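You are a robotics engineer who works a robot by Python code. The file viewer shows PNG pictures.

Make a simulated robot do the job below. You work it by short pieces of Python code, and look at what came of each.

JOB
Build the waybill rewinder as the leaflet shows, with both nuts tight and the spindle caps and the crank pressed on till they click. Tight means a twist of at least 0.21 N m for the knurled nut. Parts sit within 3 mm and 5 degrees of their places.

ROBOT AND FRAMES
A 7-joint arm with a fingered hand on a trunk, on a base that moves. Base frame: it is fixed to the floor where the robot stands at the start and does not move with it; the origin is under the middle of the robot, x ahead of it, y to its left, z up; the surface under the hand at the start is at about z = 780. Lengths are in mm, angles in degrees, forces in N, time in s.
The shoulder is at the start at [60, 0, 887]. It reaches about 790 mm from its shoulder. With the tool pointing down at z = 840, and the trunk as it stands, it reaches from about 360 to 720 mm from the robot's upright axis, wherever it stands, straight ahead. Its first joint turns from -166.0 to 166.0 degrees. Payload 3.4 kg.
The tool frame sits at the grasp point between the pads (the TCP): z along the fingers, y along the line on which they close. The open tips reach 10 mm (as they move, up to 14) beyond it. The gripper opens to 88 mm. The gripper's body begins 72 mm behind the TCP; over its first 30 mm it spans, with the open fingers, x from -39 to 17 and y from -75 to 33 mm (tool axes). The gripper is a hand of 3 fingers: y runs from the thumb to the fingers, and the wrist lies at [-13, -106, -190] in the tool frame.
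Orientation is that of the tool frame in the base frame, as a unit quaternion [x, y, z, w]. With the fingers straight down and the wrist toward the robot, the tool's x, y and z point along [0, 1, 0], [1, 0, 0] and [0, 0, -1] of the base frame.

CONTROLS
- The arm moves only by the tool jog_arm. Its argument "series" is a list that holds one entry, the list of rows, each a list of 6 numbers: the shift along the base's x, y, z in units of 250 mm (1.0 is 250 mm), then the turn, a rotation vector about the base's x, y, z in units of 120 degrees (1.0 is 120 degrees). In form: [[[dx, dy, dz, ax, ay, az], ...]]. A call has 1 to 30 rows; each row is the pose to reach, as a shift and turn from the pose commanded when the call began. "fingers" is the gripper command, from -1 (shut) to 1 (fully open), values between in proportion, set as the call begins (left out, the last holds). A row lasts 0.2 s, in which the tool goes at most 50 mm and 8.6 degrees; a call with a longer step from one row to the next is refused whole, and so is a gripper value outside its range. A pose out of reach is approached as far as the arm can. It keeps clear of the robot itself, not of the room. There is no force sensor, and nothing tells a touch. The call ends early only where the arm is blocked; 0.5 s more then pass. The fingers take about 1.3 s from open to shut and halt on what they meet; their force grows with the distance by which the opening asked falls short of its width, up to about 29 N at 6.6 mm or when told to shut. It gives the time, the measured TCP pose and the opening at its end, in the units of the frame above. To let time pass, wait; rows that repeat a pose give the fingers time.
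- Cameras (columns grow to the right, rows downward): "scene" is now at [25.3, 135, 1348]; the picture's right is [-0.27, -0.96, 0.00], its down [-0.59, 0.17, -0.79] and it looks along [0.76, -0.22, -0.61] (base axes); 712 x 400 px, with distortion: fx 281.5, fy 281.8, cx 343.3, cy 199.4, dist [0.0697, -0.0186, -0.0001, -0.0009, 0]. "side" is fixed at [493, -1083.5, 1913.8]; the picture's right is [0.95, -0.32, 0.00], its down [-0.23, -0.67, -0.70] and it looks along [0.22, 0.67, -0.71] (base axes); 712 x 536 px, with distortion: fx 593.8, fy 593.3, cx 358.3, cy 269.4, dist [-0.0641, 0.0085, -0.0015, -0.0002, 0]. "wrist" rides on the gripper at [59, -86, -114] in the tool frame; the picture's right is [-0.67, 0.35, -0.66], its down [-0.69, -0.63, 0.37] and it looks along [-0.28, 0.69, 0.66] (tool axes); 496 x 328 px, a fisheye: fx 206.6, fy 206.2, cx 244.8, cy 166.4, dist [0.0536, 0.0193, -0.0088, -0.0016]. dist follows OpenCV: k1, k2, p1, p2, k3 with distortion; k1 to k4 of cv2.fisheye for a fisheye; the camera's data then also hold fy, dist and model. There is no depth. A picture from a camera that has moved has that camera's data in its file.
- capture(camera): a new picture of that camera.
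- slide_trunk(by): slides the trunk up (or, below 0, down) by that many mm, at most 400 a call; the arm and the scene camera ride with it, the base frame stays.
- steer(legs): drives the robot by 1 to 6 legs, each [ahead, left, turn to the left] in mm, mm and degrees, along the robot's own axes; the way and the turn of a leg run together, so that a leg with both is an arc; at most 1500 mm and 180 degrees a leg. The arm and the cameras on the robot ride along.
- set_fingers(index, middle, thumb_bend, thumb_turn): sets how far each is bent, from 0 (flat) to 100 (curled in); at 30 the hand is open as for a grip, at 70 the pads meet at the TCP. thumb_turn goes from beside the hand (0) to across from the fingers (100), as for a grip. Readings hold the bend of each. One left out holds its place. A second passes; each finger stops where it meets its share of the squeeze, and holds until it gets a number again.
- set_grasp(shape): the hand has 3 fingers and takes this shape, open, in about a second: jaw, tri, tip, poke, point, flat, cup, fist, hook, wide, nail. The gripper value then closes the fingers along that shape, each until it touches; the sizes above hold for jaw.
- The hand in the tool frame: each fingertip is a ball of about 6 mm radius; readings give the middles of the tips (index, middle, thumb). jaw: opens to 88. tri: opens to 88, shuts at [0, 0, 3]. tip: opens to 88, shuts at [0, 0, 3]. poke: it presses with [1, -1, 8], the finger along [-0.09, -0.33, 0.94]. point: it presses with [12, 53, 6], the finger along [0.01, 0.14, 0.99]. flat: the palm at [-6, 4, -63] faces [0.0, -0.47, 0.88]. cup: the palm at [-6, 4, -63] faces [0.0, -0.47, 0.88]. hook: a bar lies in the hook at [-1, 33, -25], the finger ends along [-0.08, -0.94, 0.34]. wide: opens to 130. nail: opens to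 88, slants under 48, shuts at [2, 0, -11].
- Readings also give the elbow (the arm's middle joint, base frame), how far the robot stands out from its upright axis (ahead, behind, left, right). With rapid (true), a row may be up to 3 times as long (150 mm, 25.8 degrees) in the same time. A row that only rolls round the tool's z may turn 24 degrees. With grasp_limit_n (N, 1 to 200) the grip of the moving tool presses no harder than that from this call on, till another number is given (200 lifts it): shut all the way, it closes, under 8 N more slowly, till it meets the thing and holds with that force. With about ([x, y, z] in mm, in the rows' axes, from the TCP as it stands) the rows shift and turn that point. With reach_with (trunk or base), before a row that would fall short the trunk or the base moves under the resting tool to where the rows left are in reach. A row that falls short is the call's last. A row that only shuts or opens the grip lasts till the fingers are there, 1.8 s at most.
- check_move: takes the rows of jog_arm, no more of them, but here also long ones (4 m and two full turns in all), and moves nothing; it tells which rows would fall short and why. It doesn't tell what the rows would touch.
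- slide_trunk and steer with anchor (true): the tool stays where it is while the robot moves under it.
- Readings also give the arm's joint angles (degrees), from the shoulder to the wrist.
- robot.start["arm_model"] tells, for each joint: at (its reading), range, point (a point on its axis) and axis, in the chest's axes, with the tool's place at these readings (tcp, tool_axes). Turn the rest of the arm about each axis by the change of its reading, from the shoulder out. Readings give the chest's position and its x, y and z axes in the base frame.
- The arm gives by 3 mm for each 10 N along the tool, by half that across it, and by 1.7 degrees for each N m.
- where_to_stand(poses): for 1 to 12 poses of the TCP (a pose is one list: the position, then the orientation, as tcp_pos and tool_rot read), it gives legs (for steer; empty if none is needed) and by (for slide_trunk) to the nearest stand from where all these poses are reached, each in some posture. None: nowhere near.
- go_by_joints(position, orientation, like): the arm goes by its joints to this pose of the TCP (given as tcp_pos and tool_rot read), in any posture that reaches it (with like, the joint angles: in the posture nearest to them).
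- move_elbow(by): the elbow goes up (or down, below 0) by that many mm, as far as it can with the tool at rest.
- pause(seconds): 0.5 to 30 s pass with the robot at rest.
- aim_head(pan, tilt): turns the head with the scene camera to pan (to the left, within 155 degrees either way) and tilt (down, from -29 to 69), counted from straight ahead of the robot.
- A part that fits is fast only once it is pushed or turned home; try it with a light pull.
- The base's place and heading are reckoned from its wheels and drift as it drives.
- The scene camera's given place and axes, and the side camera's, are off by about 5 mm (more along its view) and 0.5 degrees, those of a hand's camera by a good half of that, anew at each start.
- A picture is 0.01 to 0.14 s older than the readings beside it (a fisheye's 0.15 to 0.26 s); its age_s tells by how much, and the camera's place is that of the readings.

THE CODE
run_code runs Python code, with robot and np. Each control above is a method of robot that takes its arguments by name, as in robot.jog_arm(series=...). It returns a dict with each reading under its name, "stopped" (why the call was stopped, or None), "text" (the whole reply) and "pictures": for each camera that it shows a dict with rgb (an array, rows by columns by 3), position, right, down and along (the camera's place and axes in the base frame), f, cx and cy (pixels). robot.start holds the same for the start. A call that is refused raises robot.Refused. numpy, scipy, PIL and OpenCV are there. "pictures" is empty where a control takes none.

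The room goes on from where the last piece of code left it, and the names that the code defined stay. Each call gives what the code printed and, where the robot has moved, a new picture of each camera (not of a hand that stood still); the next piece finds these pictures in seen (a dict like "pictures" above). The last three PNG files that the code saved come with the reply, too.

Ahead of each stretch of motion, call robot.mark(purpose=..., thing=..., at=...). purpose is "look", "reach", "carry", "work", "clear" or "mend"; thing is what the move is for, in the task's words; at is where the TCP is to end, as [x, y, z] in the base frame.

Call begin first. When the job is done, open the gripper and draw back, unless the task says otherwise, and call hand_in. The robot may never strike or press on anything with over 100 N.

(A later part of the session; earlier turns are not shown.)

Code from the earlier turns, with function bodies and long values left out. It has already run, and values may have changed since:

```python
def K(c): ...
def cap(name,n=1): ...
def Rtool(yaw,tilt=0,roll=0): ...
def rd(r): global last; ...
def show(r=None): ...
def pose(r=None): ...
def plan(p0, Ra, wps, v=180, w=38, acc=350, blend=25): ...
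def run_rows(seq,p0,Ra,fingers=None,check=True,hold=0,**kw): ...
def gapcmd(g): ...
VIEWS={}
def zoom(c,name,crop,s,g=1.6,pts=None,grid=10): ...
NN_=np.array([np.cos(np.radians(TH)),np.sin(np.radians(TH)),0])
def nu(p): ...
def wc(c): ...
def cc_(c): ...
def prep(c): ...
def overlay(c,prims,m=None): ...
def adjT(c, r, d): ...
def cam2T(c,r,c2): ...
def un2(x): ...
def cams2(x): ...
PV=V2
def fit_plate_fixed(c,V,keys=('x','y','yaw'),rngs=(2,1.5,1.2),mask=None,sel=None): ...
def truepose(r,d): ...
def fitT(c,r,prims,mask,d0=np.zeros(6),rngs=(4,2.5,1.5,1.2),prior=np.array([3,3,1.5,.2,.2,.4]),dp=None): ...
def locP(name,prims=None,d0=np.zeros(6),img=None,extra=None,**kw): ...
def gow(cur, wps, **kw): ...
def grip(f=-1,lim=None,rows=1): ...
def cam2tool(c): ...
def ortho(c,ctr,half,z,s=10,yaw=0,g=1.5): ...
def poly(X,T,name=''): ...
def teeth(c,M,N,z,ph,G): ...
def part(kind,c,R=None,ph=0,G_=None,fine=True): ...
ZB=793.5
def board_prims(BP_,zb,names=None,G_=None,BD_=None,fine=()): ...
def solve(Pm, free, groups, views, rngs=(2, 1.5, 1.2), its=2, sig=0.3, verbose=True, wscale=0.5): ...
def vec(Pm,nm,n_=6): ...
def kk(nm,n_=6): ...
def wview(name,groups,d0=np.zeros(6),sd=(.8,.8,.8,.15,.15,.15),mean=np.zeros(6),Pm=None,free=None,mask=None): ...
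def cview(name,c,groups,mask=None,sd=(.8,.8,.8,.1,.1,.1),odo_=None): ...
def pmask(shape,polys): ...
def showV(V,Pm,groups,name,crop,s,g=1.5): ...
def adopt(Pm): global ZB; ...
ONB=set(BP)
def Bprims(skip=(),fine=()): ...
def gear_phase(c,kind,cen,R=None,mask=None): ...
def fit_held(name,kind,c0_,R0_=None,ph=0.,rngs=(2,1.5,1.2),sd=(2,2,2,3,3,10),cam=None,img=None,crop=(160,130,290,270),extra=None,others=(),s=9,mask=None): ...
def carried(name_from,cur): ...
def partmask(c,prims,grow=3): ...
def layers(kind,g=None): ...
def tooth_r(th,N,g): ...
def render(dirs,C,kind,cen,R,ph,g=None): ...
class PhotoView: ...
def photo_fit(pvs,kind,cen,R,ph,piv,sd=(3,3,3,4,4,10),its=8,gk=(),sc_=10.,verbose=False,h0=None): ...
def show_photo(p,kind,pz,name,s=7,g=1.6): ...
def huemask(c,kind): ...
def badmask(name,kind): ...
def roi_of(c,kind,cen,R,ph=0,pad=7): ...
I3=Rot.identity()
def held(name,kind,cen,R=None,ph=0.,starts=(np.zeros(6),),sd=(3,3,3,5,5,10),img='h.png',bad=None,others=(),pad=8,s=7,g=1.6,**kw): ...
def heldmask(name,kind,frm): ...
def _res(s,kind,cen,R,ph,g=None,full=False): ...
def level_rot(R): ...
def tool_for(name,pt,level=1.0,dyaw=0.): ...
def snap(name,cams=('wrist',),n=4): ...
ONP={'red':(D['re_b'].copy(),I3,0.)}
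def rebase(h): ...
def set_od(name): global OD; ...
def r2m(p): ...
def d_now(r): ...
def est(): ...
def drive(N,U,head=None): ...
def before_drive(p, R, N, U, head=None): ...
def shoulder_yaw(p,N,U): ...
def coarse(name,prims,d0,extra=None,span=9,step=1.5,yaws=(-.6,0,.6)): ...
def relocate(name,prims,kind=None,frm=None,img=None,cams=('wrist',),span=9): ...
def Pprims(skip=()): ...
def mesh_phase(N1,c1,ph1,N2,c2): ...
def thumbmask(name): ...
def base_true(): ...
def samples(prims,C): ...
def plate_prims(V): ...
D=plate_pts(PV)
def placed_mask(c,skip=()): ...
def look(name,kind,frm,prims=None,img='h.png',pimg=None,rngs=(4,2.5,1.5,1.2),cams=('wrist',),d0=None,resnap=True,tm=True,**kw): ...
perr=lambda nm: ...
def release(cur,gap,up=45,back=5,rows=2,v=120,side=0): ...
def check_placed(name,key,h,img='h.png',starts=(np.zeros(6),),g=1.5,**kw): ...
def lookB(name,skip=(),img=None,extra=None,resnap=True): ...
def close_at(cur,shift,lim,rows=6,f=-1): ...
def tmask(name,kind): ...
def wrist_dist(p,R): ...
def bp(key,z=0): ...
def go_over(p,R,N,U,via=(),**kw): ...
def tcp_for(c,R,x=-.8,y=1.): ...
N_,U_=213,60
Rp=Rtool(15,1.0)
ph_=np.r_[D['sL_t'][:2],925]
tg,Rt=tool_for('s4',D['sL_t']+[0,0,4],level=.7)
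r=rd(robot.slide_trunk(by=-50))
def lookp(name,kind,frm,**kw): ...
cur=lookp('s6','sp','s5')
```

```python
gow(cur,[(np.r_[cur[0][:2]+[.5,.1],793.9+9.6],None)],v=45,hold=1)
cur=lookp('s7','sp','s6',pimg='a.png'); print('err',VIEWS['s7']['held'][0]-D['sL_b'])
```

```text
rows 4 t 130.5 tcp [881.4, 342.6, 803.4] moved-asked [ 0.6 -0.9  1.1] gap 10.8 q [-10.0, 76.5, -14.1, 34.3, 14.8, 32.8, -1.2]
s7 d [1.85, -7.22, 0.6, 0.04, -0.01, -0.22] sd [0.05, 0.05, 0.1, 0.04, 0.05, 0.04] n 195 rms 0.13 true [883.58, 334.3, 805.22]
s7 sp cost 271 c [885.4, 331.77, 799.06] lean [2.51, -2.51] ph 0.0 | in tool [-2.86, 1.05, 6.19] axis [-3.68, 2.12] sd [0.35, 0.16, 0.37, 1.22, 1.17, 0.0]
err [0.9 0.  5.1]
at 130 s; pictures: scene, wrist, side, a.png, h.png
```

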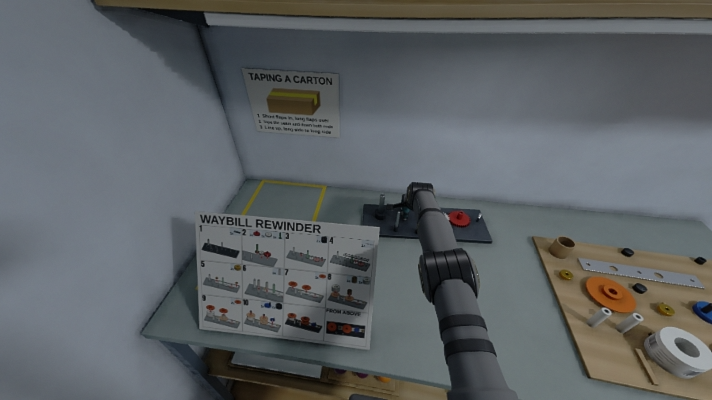

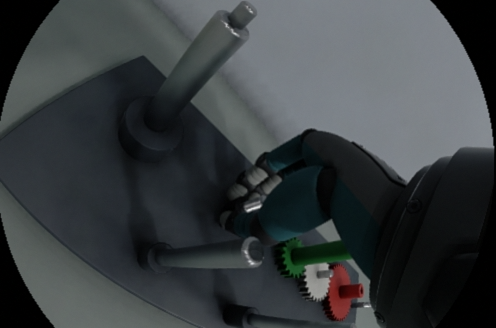

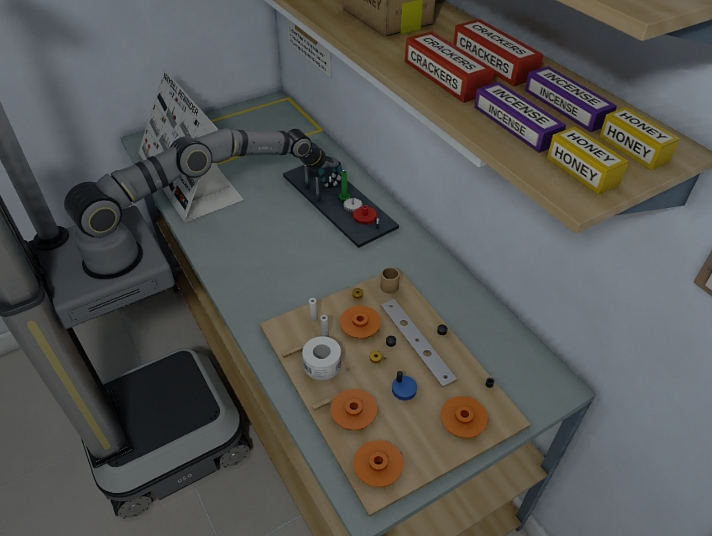

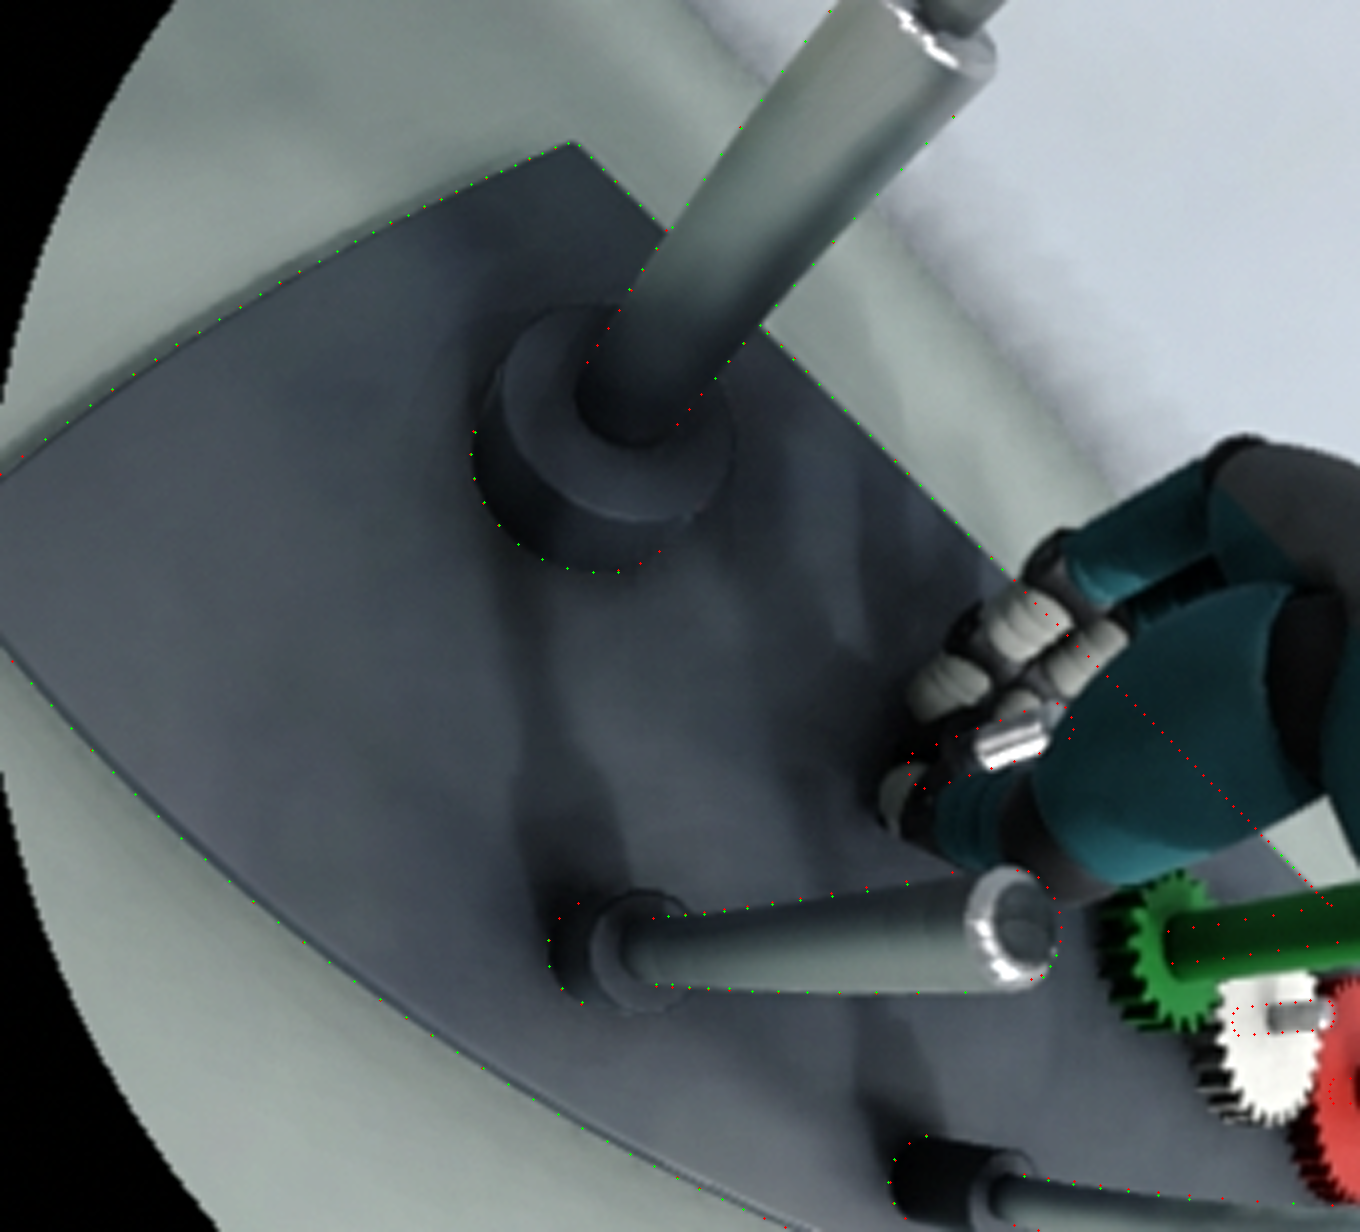

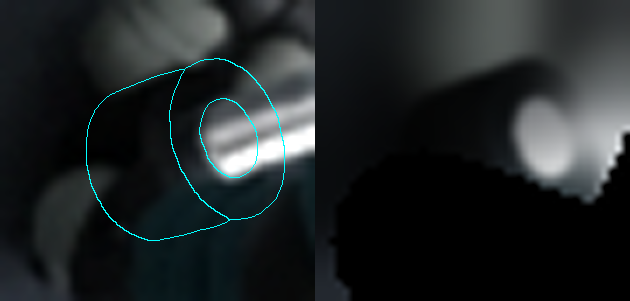

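```python
def leave(cur,gap,zup,nxt=None,sink=0.,rows=2,v=200,blend=30,back=0,**kw):
    # open, rise straight to zup, flow on to the pose nxt
    c1=(cur[0]-[0,0,sink],cur[1]); wps=[(np.r_[c1[0][:2],c1[0][2]+25],None,120),(np.r_[c1[0][:2],zup]-back*NN_,None)]+([nxt] if nxt is not None else [])
    r=run_rows([c1]*rows+plan(c1[0],c1[1],wps,v=v,blend=blend),*cur,fingers=gapcmd(gap),**kw); show(r); return r
robot.mark(purpose='clear',thing='first spacer',at=np.r_[cur[0][:2],925].round().tolist())
N_,U_=206,-480
Rg=Rtool(shoulder_yaw(bp('sp2'),N_,U_),3.5); ph_=bp('sp2',112)
pb,Rb=before_drive(ph_+[0,0,12],Rg,N_,U_); print(nu(pb),wrist_dist(pb,Rb))
leave(cur,32,930,(pb,Rb),sink=1.5,back=8,blend=20)
ONP['sp1']=(D['sL_b'].copy(),I3,0.)
snap('s8'); v=VIEWS['s8']; cur=locP('s8',None,d_now(v['r']),extra=placed_mask(adjT(wc(v['wrist']),v['r'],d_now(v['r']))),img='a.png'); set_od('s8')
```

```text
[ 885.4 -143.7  917.1] 537.2884450069454
t 134.1 tcp [892.8, 62.7, 914.8] rot [0.737, 0.675, 0.021, 0.023] gap 32.1 bend [55.0, 55.0, 55.0, 100.0] 
  q [13.5, 53.0, -12.5, 57.5, 18.8, 30.3, -12.0] base [186.3, 109.4, 13.0] chest [188.6, 109.5, 1039.1] stopped None
s8 d [1.35, -8.61, 0.38, 0.02, -0.01, -0.42] sd [0.36, 0.4, 0.51, 0.13, 0.16, 0.09] n 151 rms 0.15 true [893.24, 52.63, 914.56]
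at 134 s; pictures: scene, wrist, side, a.png
```

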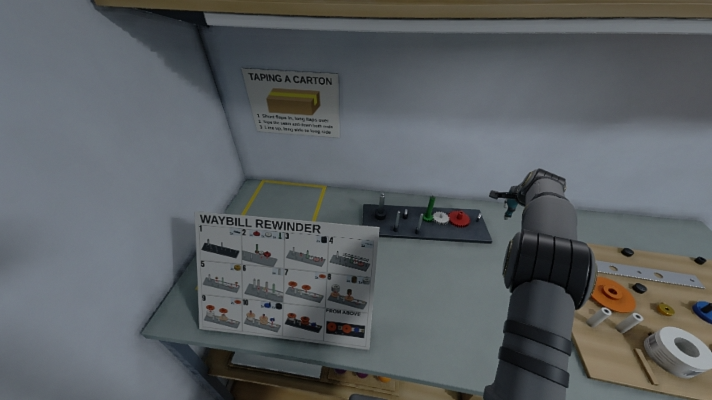

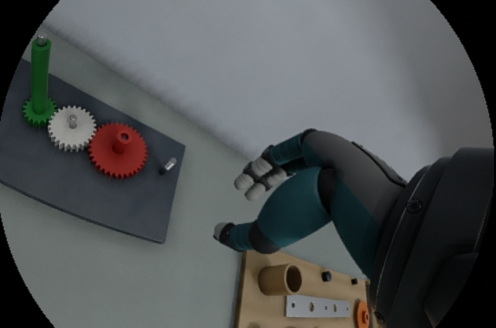

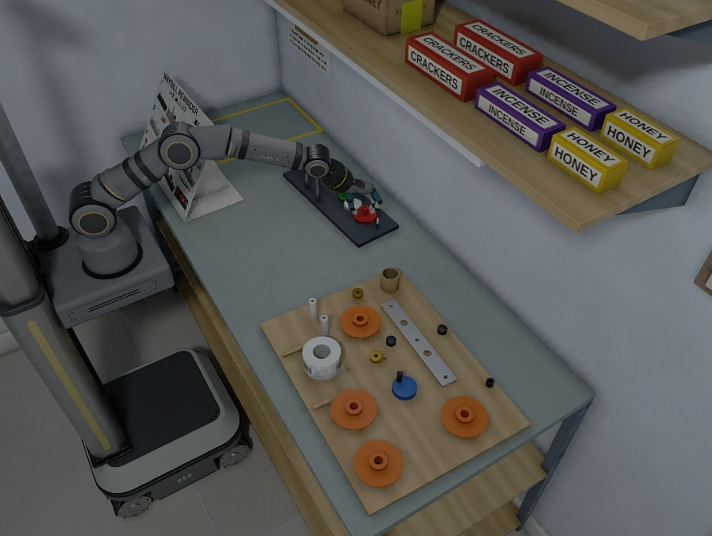

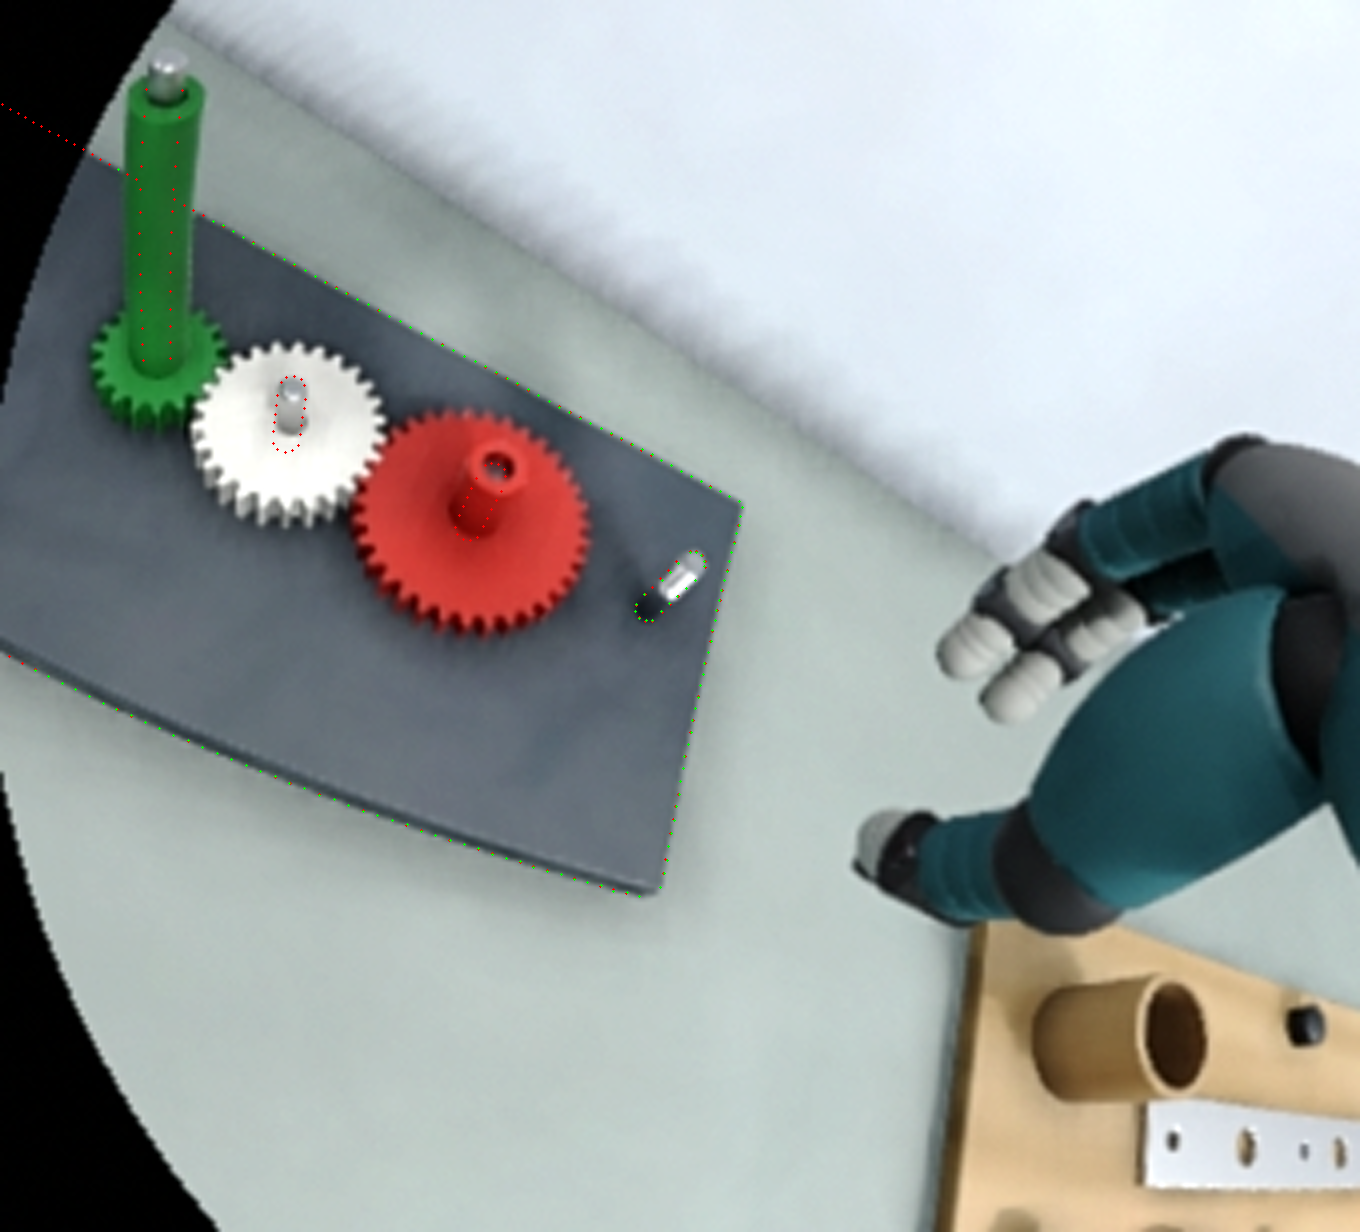

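```python
c=cc_(cap('scene',4)); zoom(c,'b.png',(355,185,500,250),8,1.8)
robot.mark(purpose='reach',thing='second spacer',at=bp('sp2',11).round().tolist())
drive(N_,U_)
cur=relocate('t1',Bprims(),img='a.png'); print(nu(cur[0]))
```

```text
drove [-2.8, -541.7] 0.0 -> nu [ 204.1 -490.9] 12.58 t 137.3 None
t1 d [1.83, -7.13, 0.47, -0.15, 0.14, -0.46] sd [0.36, 0.27, 0.29, 0.12, 0.17, 0.05] n 205 rms 0.5 true [1013.48, -485.41, 914.53]
  drift [4.44, 2.34, 0.09, -0.2, 0.14, -0.04]
  base [ 209.1 -489.1] 12.54
[ 882.  -696.3  914.5]
at 137 s; pictures: scene, wrist, side, b.png, a.png
```

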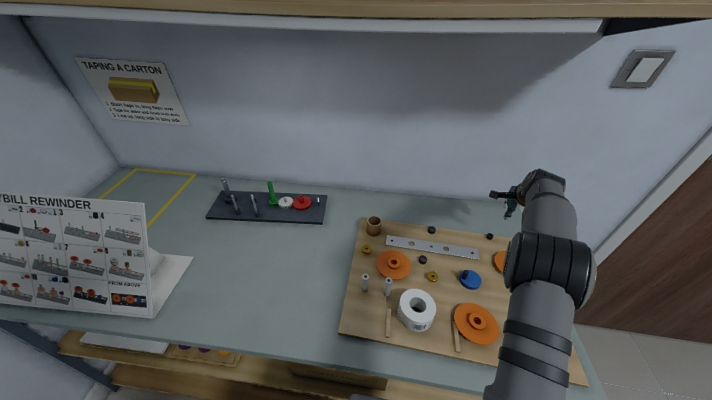

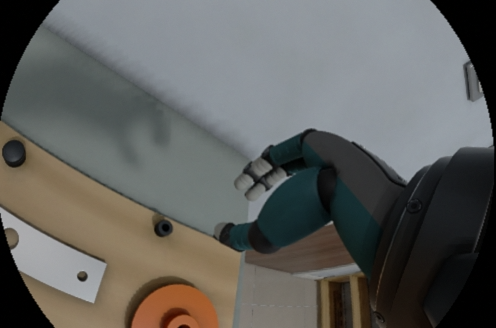

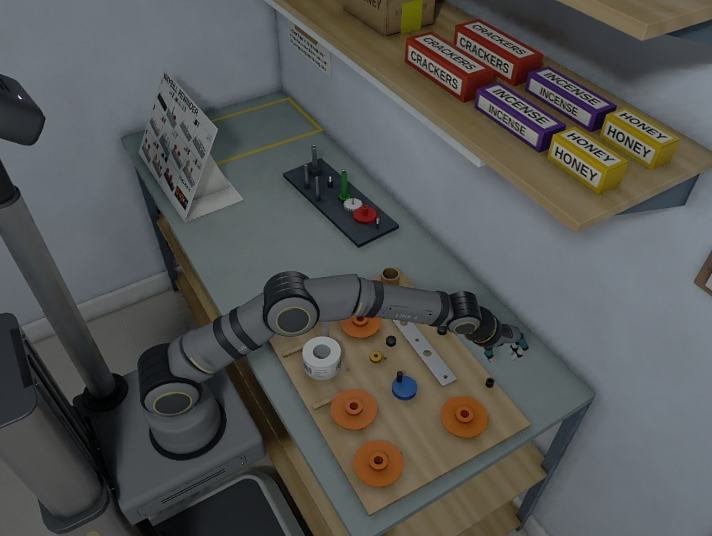

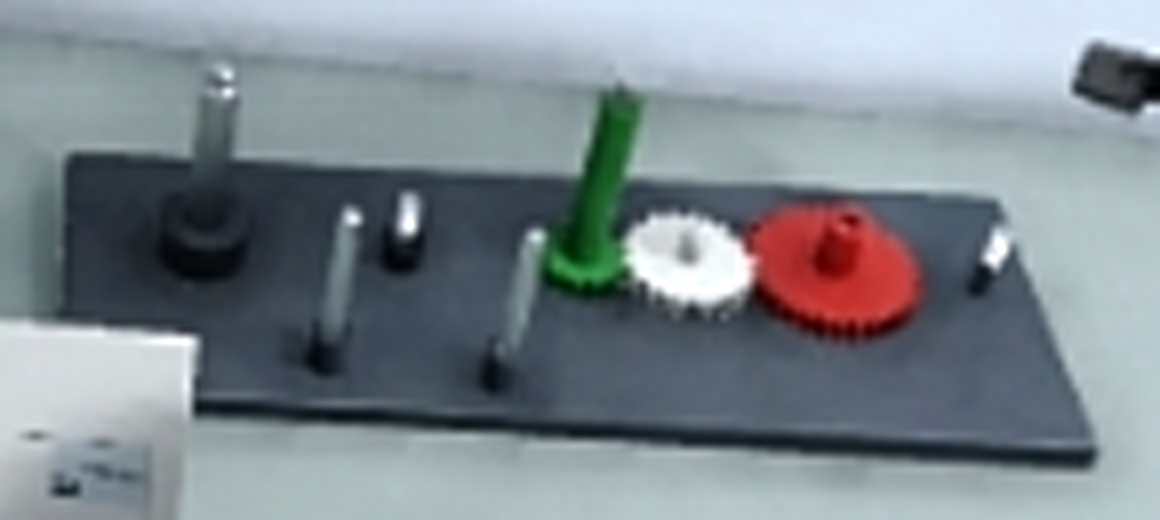

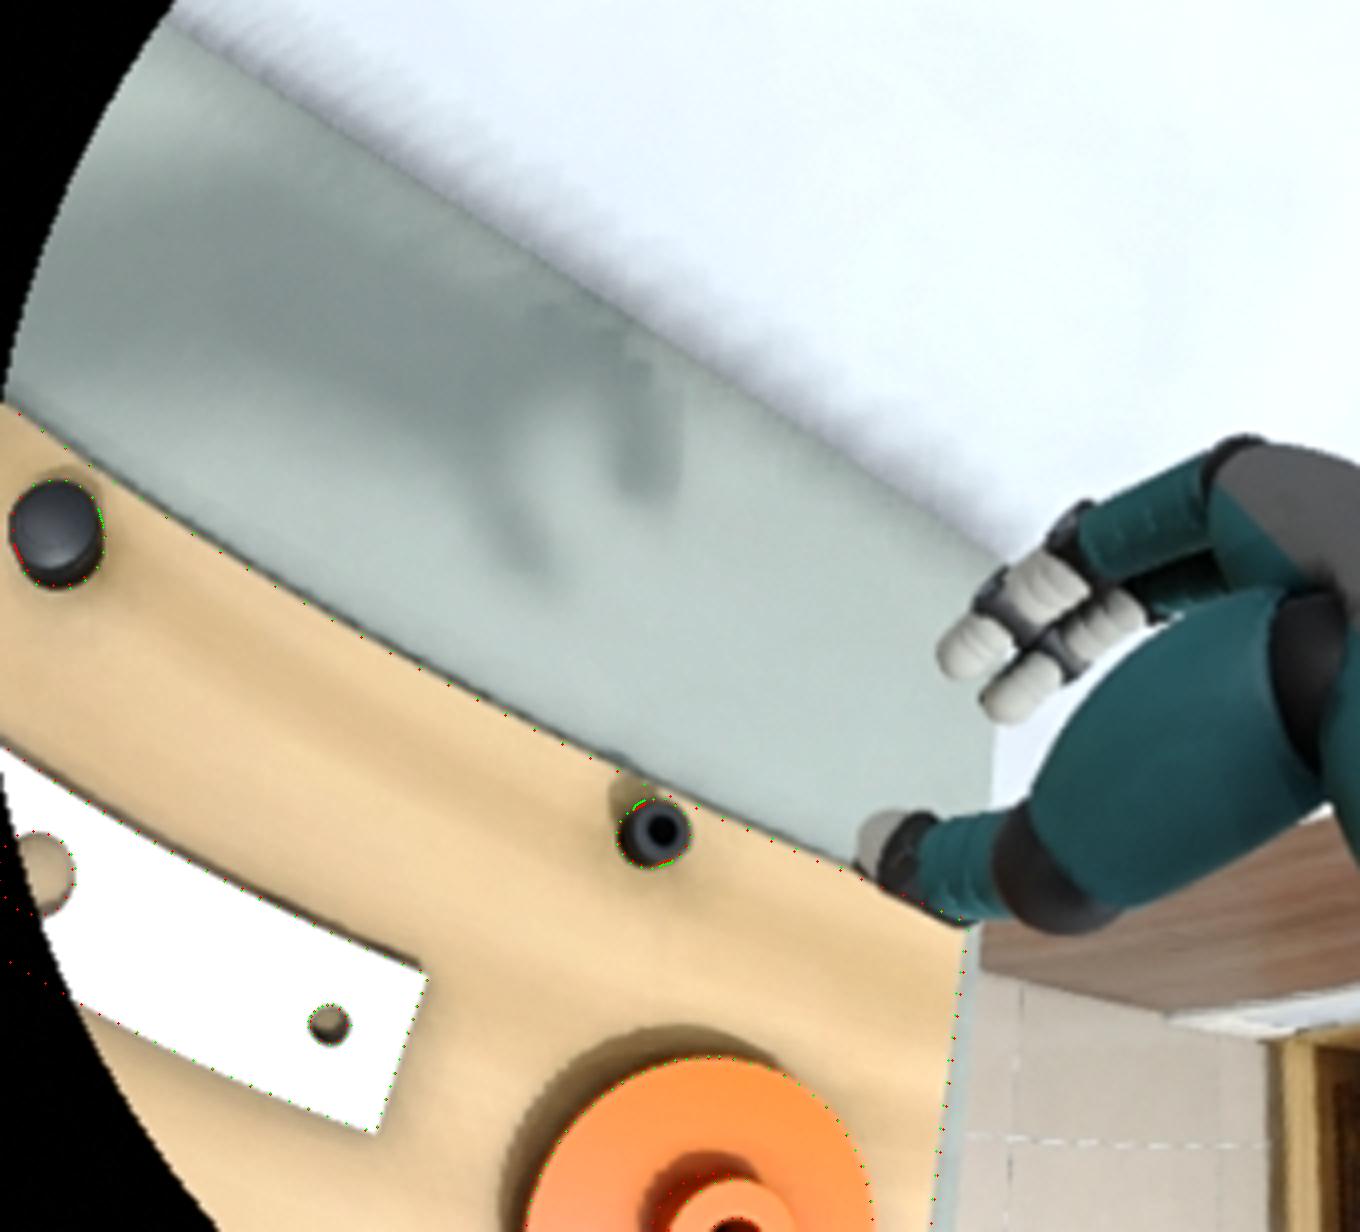

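```python
tg=tcp_for(bp('sp2',13.5),Rg,-1.2,.7)
gow(cur,[(tg+[0,0,30],Rg),(tg,None,70)],hold=1)
cur=lookB('t2',img='a.png'); h=held('t2','sp',bp('sp2'),sd=(2,2,.1,.1,.1,.1),bad=thumbmask('t2')); print(tg-cur[0], pose()[0])
```

```text
rows 7 t 139.2 tcp [1010.5, -465.5, 806.2] moved-asked [-0.4 -0.4 -0.3] gap 32.1 q [13.7, 63.3, -9.1, 59.4, 19.7, 17.7, -13.3]
t2 d [1.22, -6.01, 0.65, -0.11, 0.11, -0.33] sd [0.08, 0.09, 0.16, 0.07, 0.11, 0.05] n 122 rms 0.4 true [1012.21, -471.61, 807.01]
t2 sp cost 248 c [1012.48, -473.71, 793.15] lean [-0.01, -0.01] ph 0.0 | in tool [-2.03, -0.35, 13.87] axis [-0.17, 3.43] sd [0.11, 0.09, 0.09, 0.1, 0.1, 0.0]
[ 0.  -0.9 -0.4] [1010.5 -465.5  806.2]
at 139 s; pictures: scene, wrist, side, a.png, h.png
```

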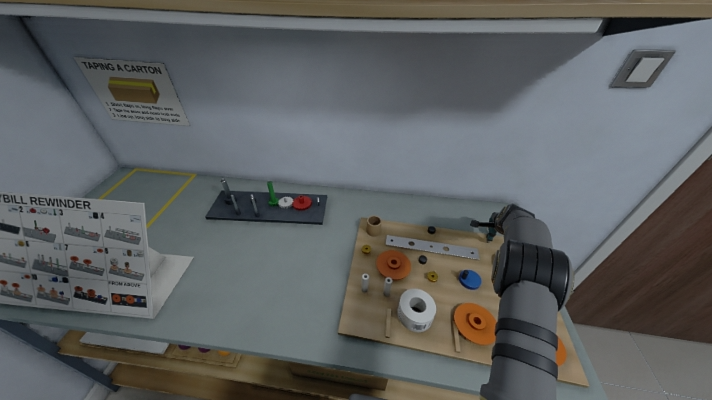

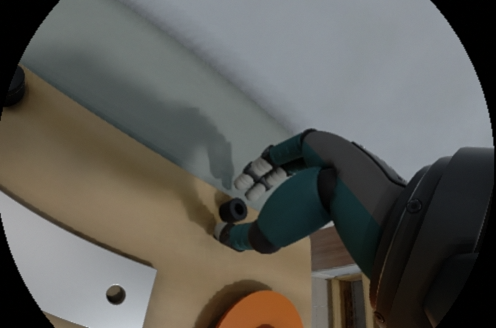

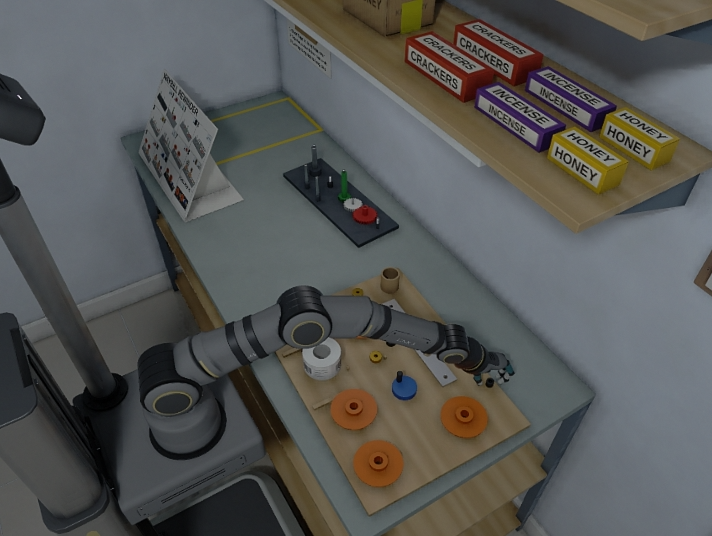

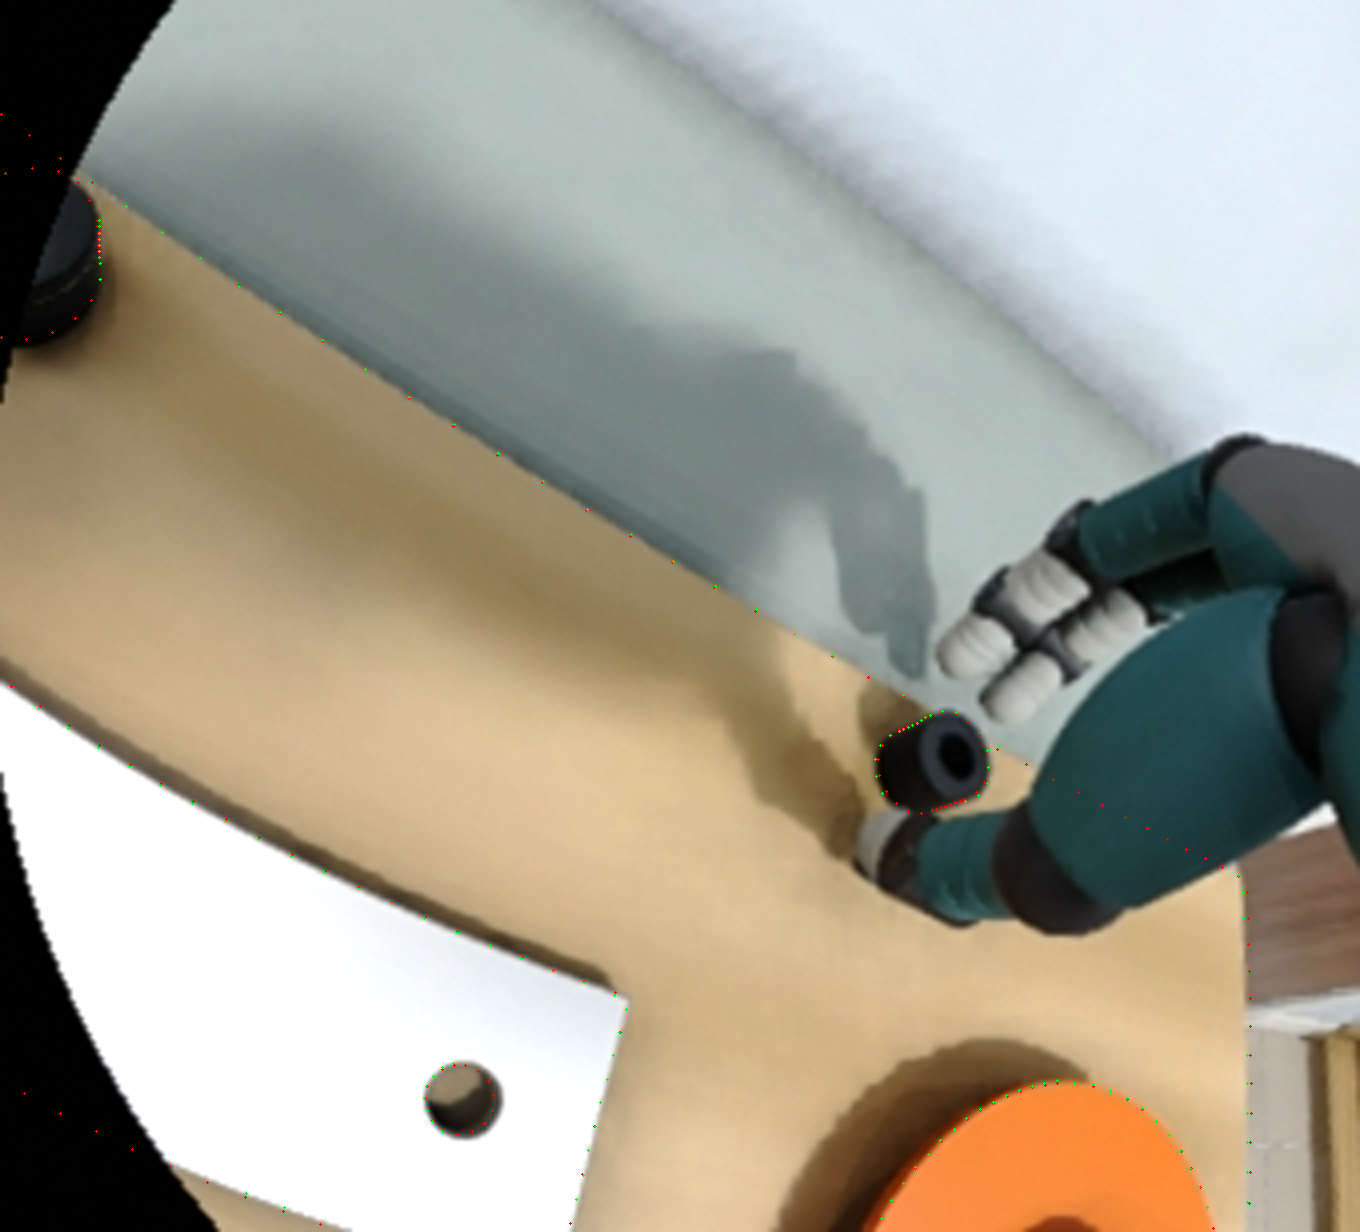

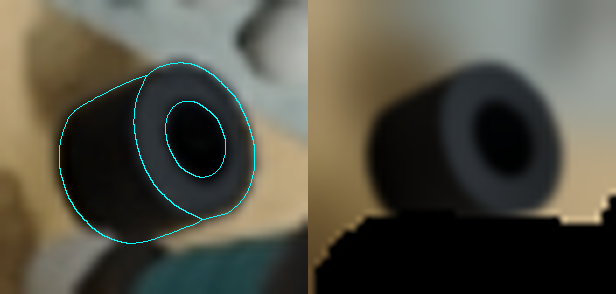

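```python
tg=tcp_for(np.r_[h[0][:2],ZB+11.2],cur[1],-1.0,.7); print(tg-cur[0])
close_at(cur,tg-cur[0],10)
cur=lookB('t3',skip=('sp2',)); h=held('t3','sp',bp('sp2'),sd=(2,2,.4,3,3,.1),bad=thumbmask('t3'))
zoom(VIEWS['t3']['cam'],'a.png',(190,160,290,260),7,1.8);
```

```text
[-0.3 -1.  -2.7]
t 140.9 gap 10.5 tips [[5.9, 10.4, 4.7], [-9.7, 8.5, 3.6], [1.1, -13.6, 1.7]] None
t3 d [1.32, -4.22, -2.06, -0.23, 0.02, -0.49] sd [0.07, 0.13, 0.15, 0.07, 0.11, 0.05] n 97 rms 0.22 true [1011.57, -472.64, 803.47]
t3 sp cost 288 c [1012.34, -473.68, 793.15] lean [-2.47, 0.07] ph 0.0 | in tool [-0.9, 0.22, 10.36] axis [-0.54, 1.12] sd [0.27, 0.2, 0.27, 0.85, 0.98, 0.0]
at 141 s; pictures: scene, wrist, side, h.png, a.png
```

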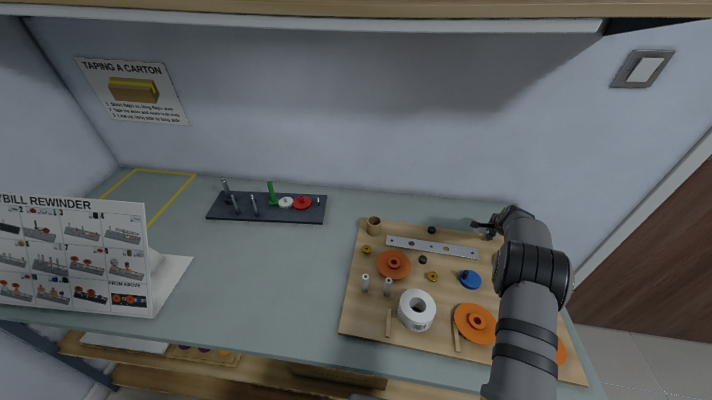

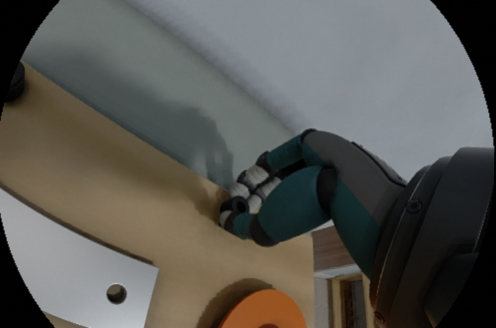

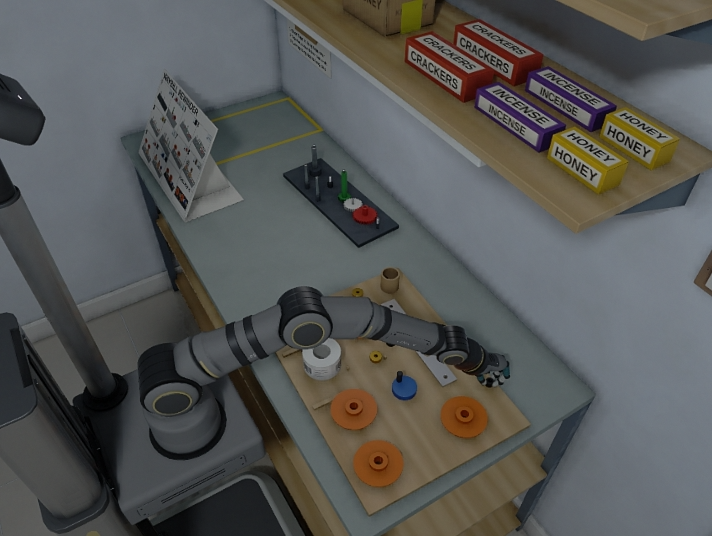

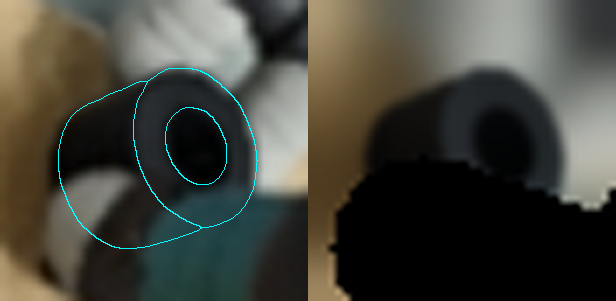

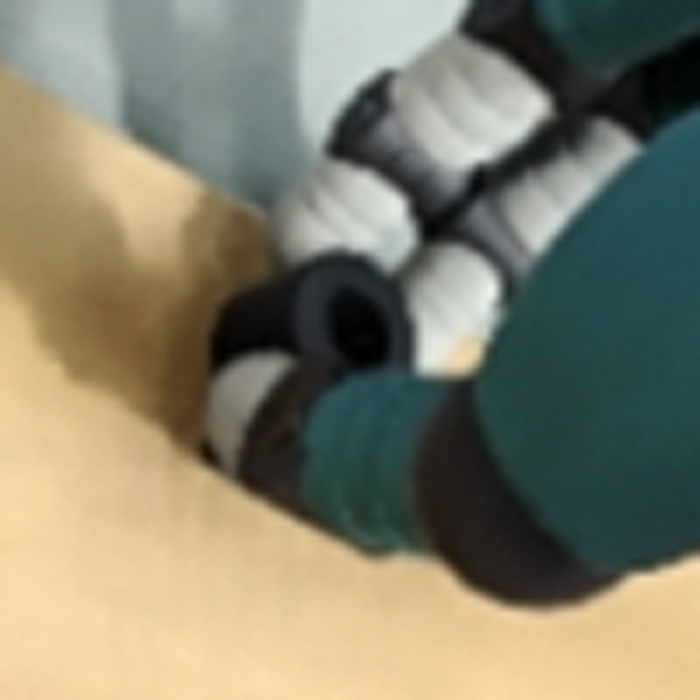

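```python
ONB.discard('sp2')
N_,U_=215,-118
Rp=Rtool(14,3.5); ph_=np.r_[D['sR_t'][:2],880]
robot.mark(purpose='carry',thing='second spacer',at=(D['sR_b']+[0,0,10]).round().tolist())
go_over(ph_,Rp,N_,U_,via=[(cur[0]+[0,0,50],None)],v=220,blend=35)
cur=relocate('t4',plate_prims(PV),'sp','t3',img='a.png'); print(nu(cur[0]))
h=held('t4','sp',*carried('t3',cur),sd=(1,1,.6,3,3,.1),bad=thumbmask('t4'))
```

```text
rows 10 t 143.6 tcp [1030.1, -251.1, 879.1] moved-asked [ 0.2  3.1 -1.1] gap 11.1 q [-2.2, 69.0, -8.8, 34.7, 14.3, 36.2, -7.9]
drove [4.4, 367.7] 0.0 -> nu [ 210.4 -121.8] 12.83 t 145.9 None
t4 d [6.29, -4.79, -2.09, 0.01, -0.07, -0.51] sd [0.2, 0.2, 0.2, 0.1, 0.11, 0.07] n 180 rms 0.12 true [954.07, 101.56, 878.54]
  drift [0.02, -1.08, -0.03, -0.04, -0.07, -0.02]
  base [ 210.2 -122.6] 12.81
[ 953.1 -110.7  878.5]
t4 sp cost 318 c [954.5, 100.31, 868.17] lean [-1.04, -0.42] ph 0.0 | in tool [-1.41, -0.58, 10.35] axis [0.32, 2.67] sd [0.32, 0.11, 0.32, 0.48, 0.77, 0.0]
at 146 s; pictures: scene, wrist, side, a.png, h.png
```

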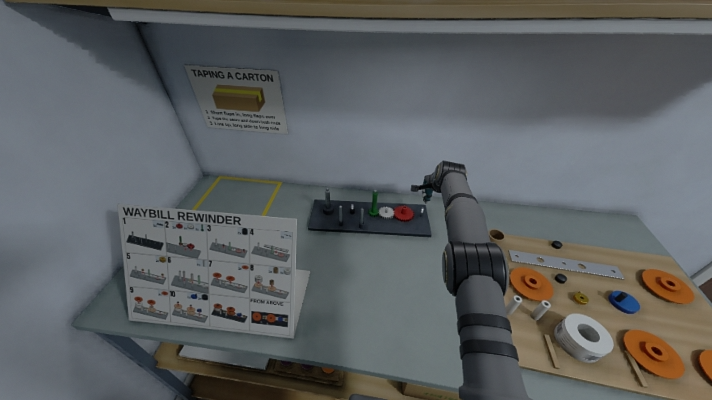

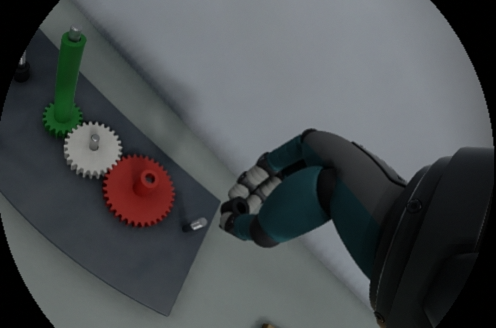

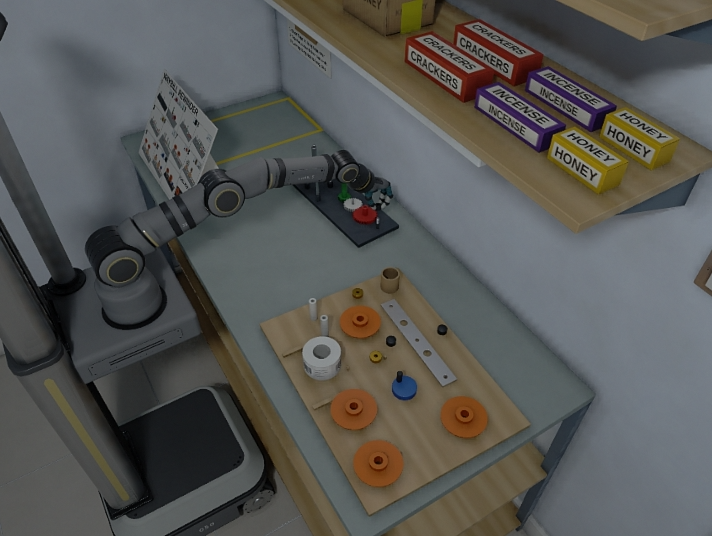

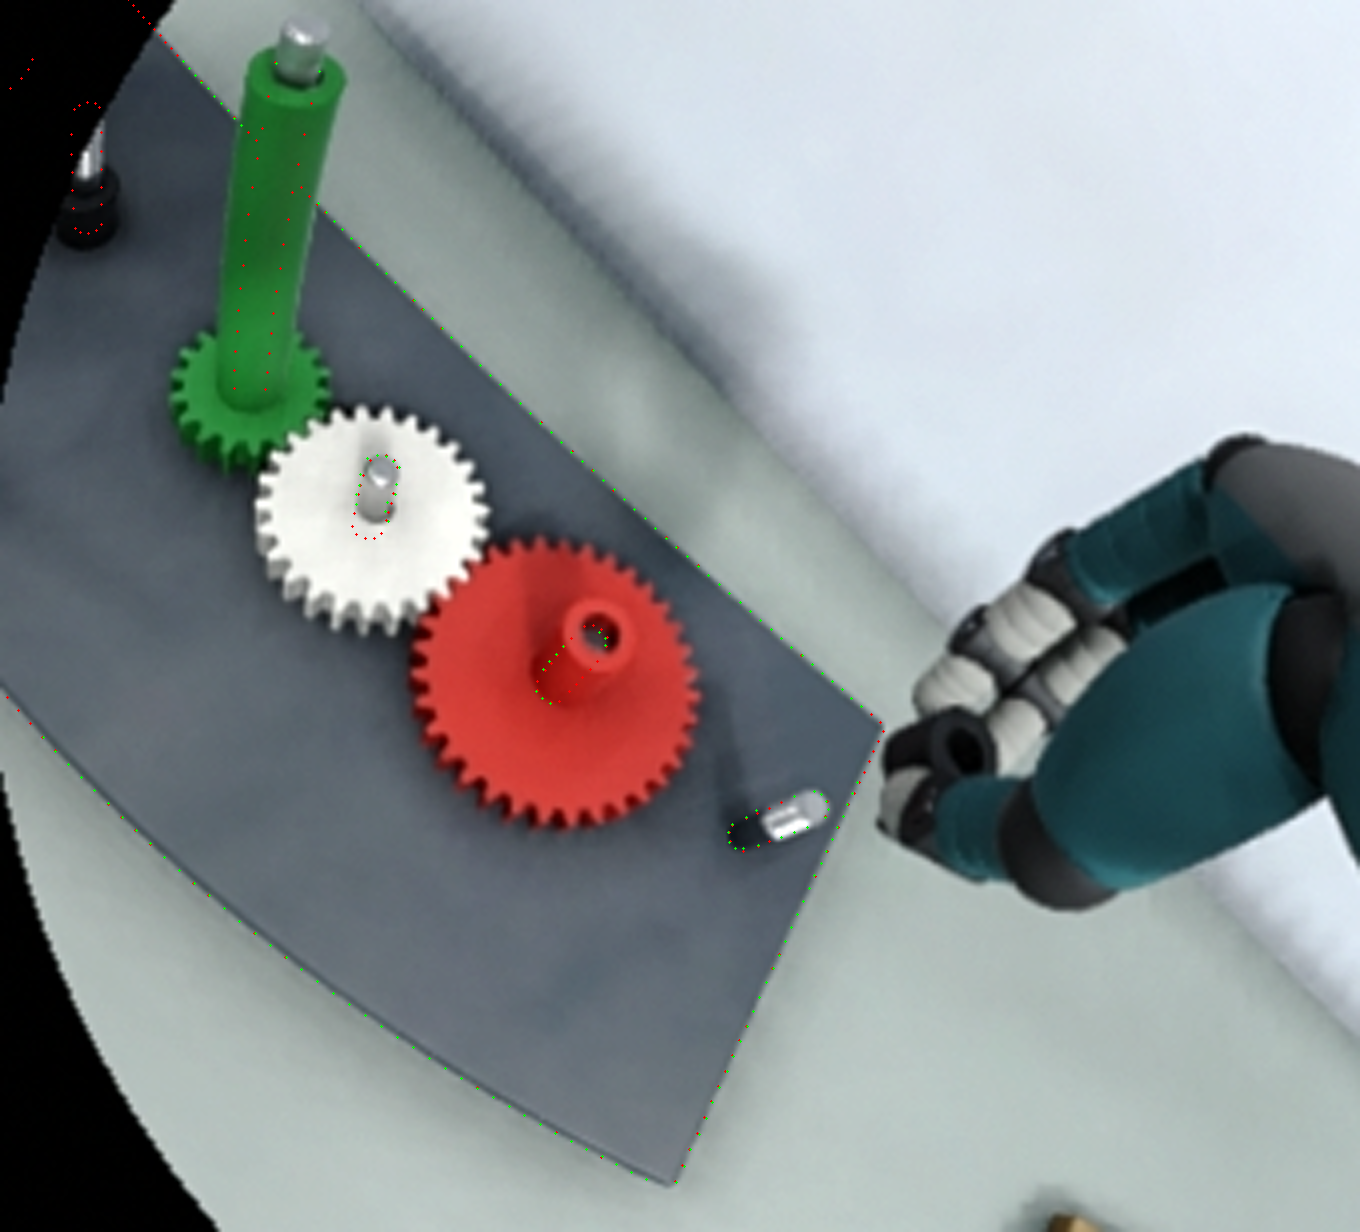

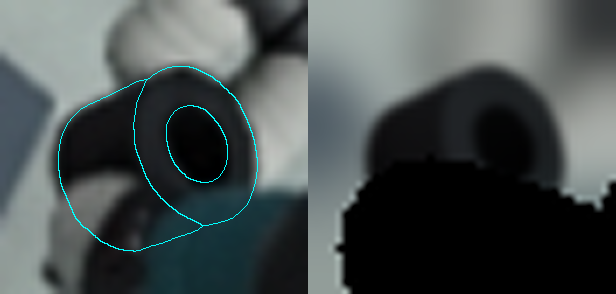

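```python
tg,Rt=tool_for('t4',D['sR_t']+[0,0,3.5],level=.3); print(wrist_dist(tg,Rt),wrist_dist(tg-[0,0,41],Rt))
gow(cur,[(tg+[0,0,12],Rt),(tg,None,50)],hold=1,v=100)
cur=lookp('t5','sp','t4',sd=(.7,.7,.4,2,2,.1)); print('err',VIEWS['t5']['held'][0]-D['sR_t'])
```

```text
567.1041192596945 569.3699306470435
rows 4 t 147.1 tcp [949.1, 107.1, 845.2] moved-asked [ 0.6 -1.   0. ] gap 11.1 q [-2.0, 72.9, -8.3, 33.9, 14.4, 33.2, -8.3]
t5 d [6.05, -7.87, 0.59, 0.1, -0.07, -0.49] sd [0.14, 0.21, 0.2, 0.09, 0.11, 0.07] n 128 rms 0.09 true [954.39, 100.65, 846.72]
t5 sp cost 253 c [954.75, 99.53, 836.4] lean [-1.09, -1.19] ph 0.0 | in tool [-1.27, -0.61, 10.29] axis [-0.36, 2.43] sd [0.3, 0.11, 0.29, 0.63, 0.72, 0.0]
err [-0.3 -1.9  5.4]
at 147 s; pictures: scene, wrist, side, h.png
```

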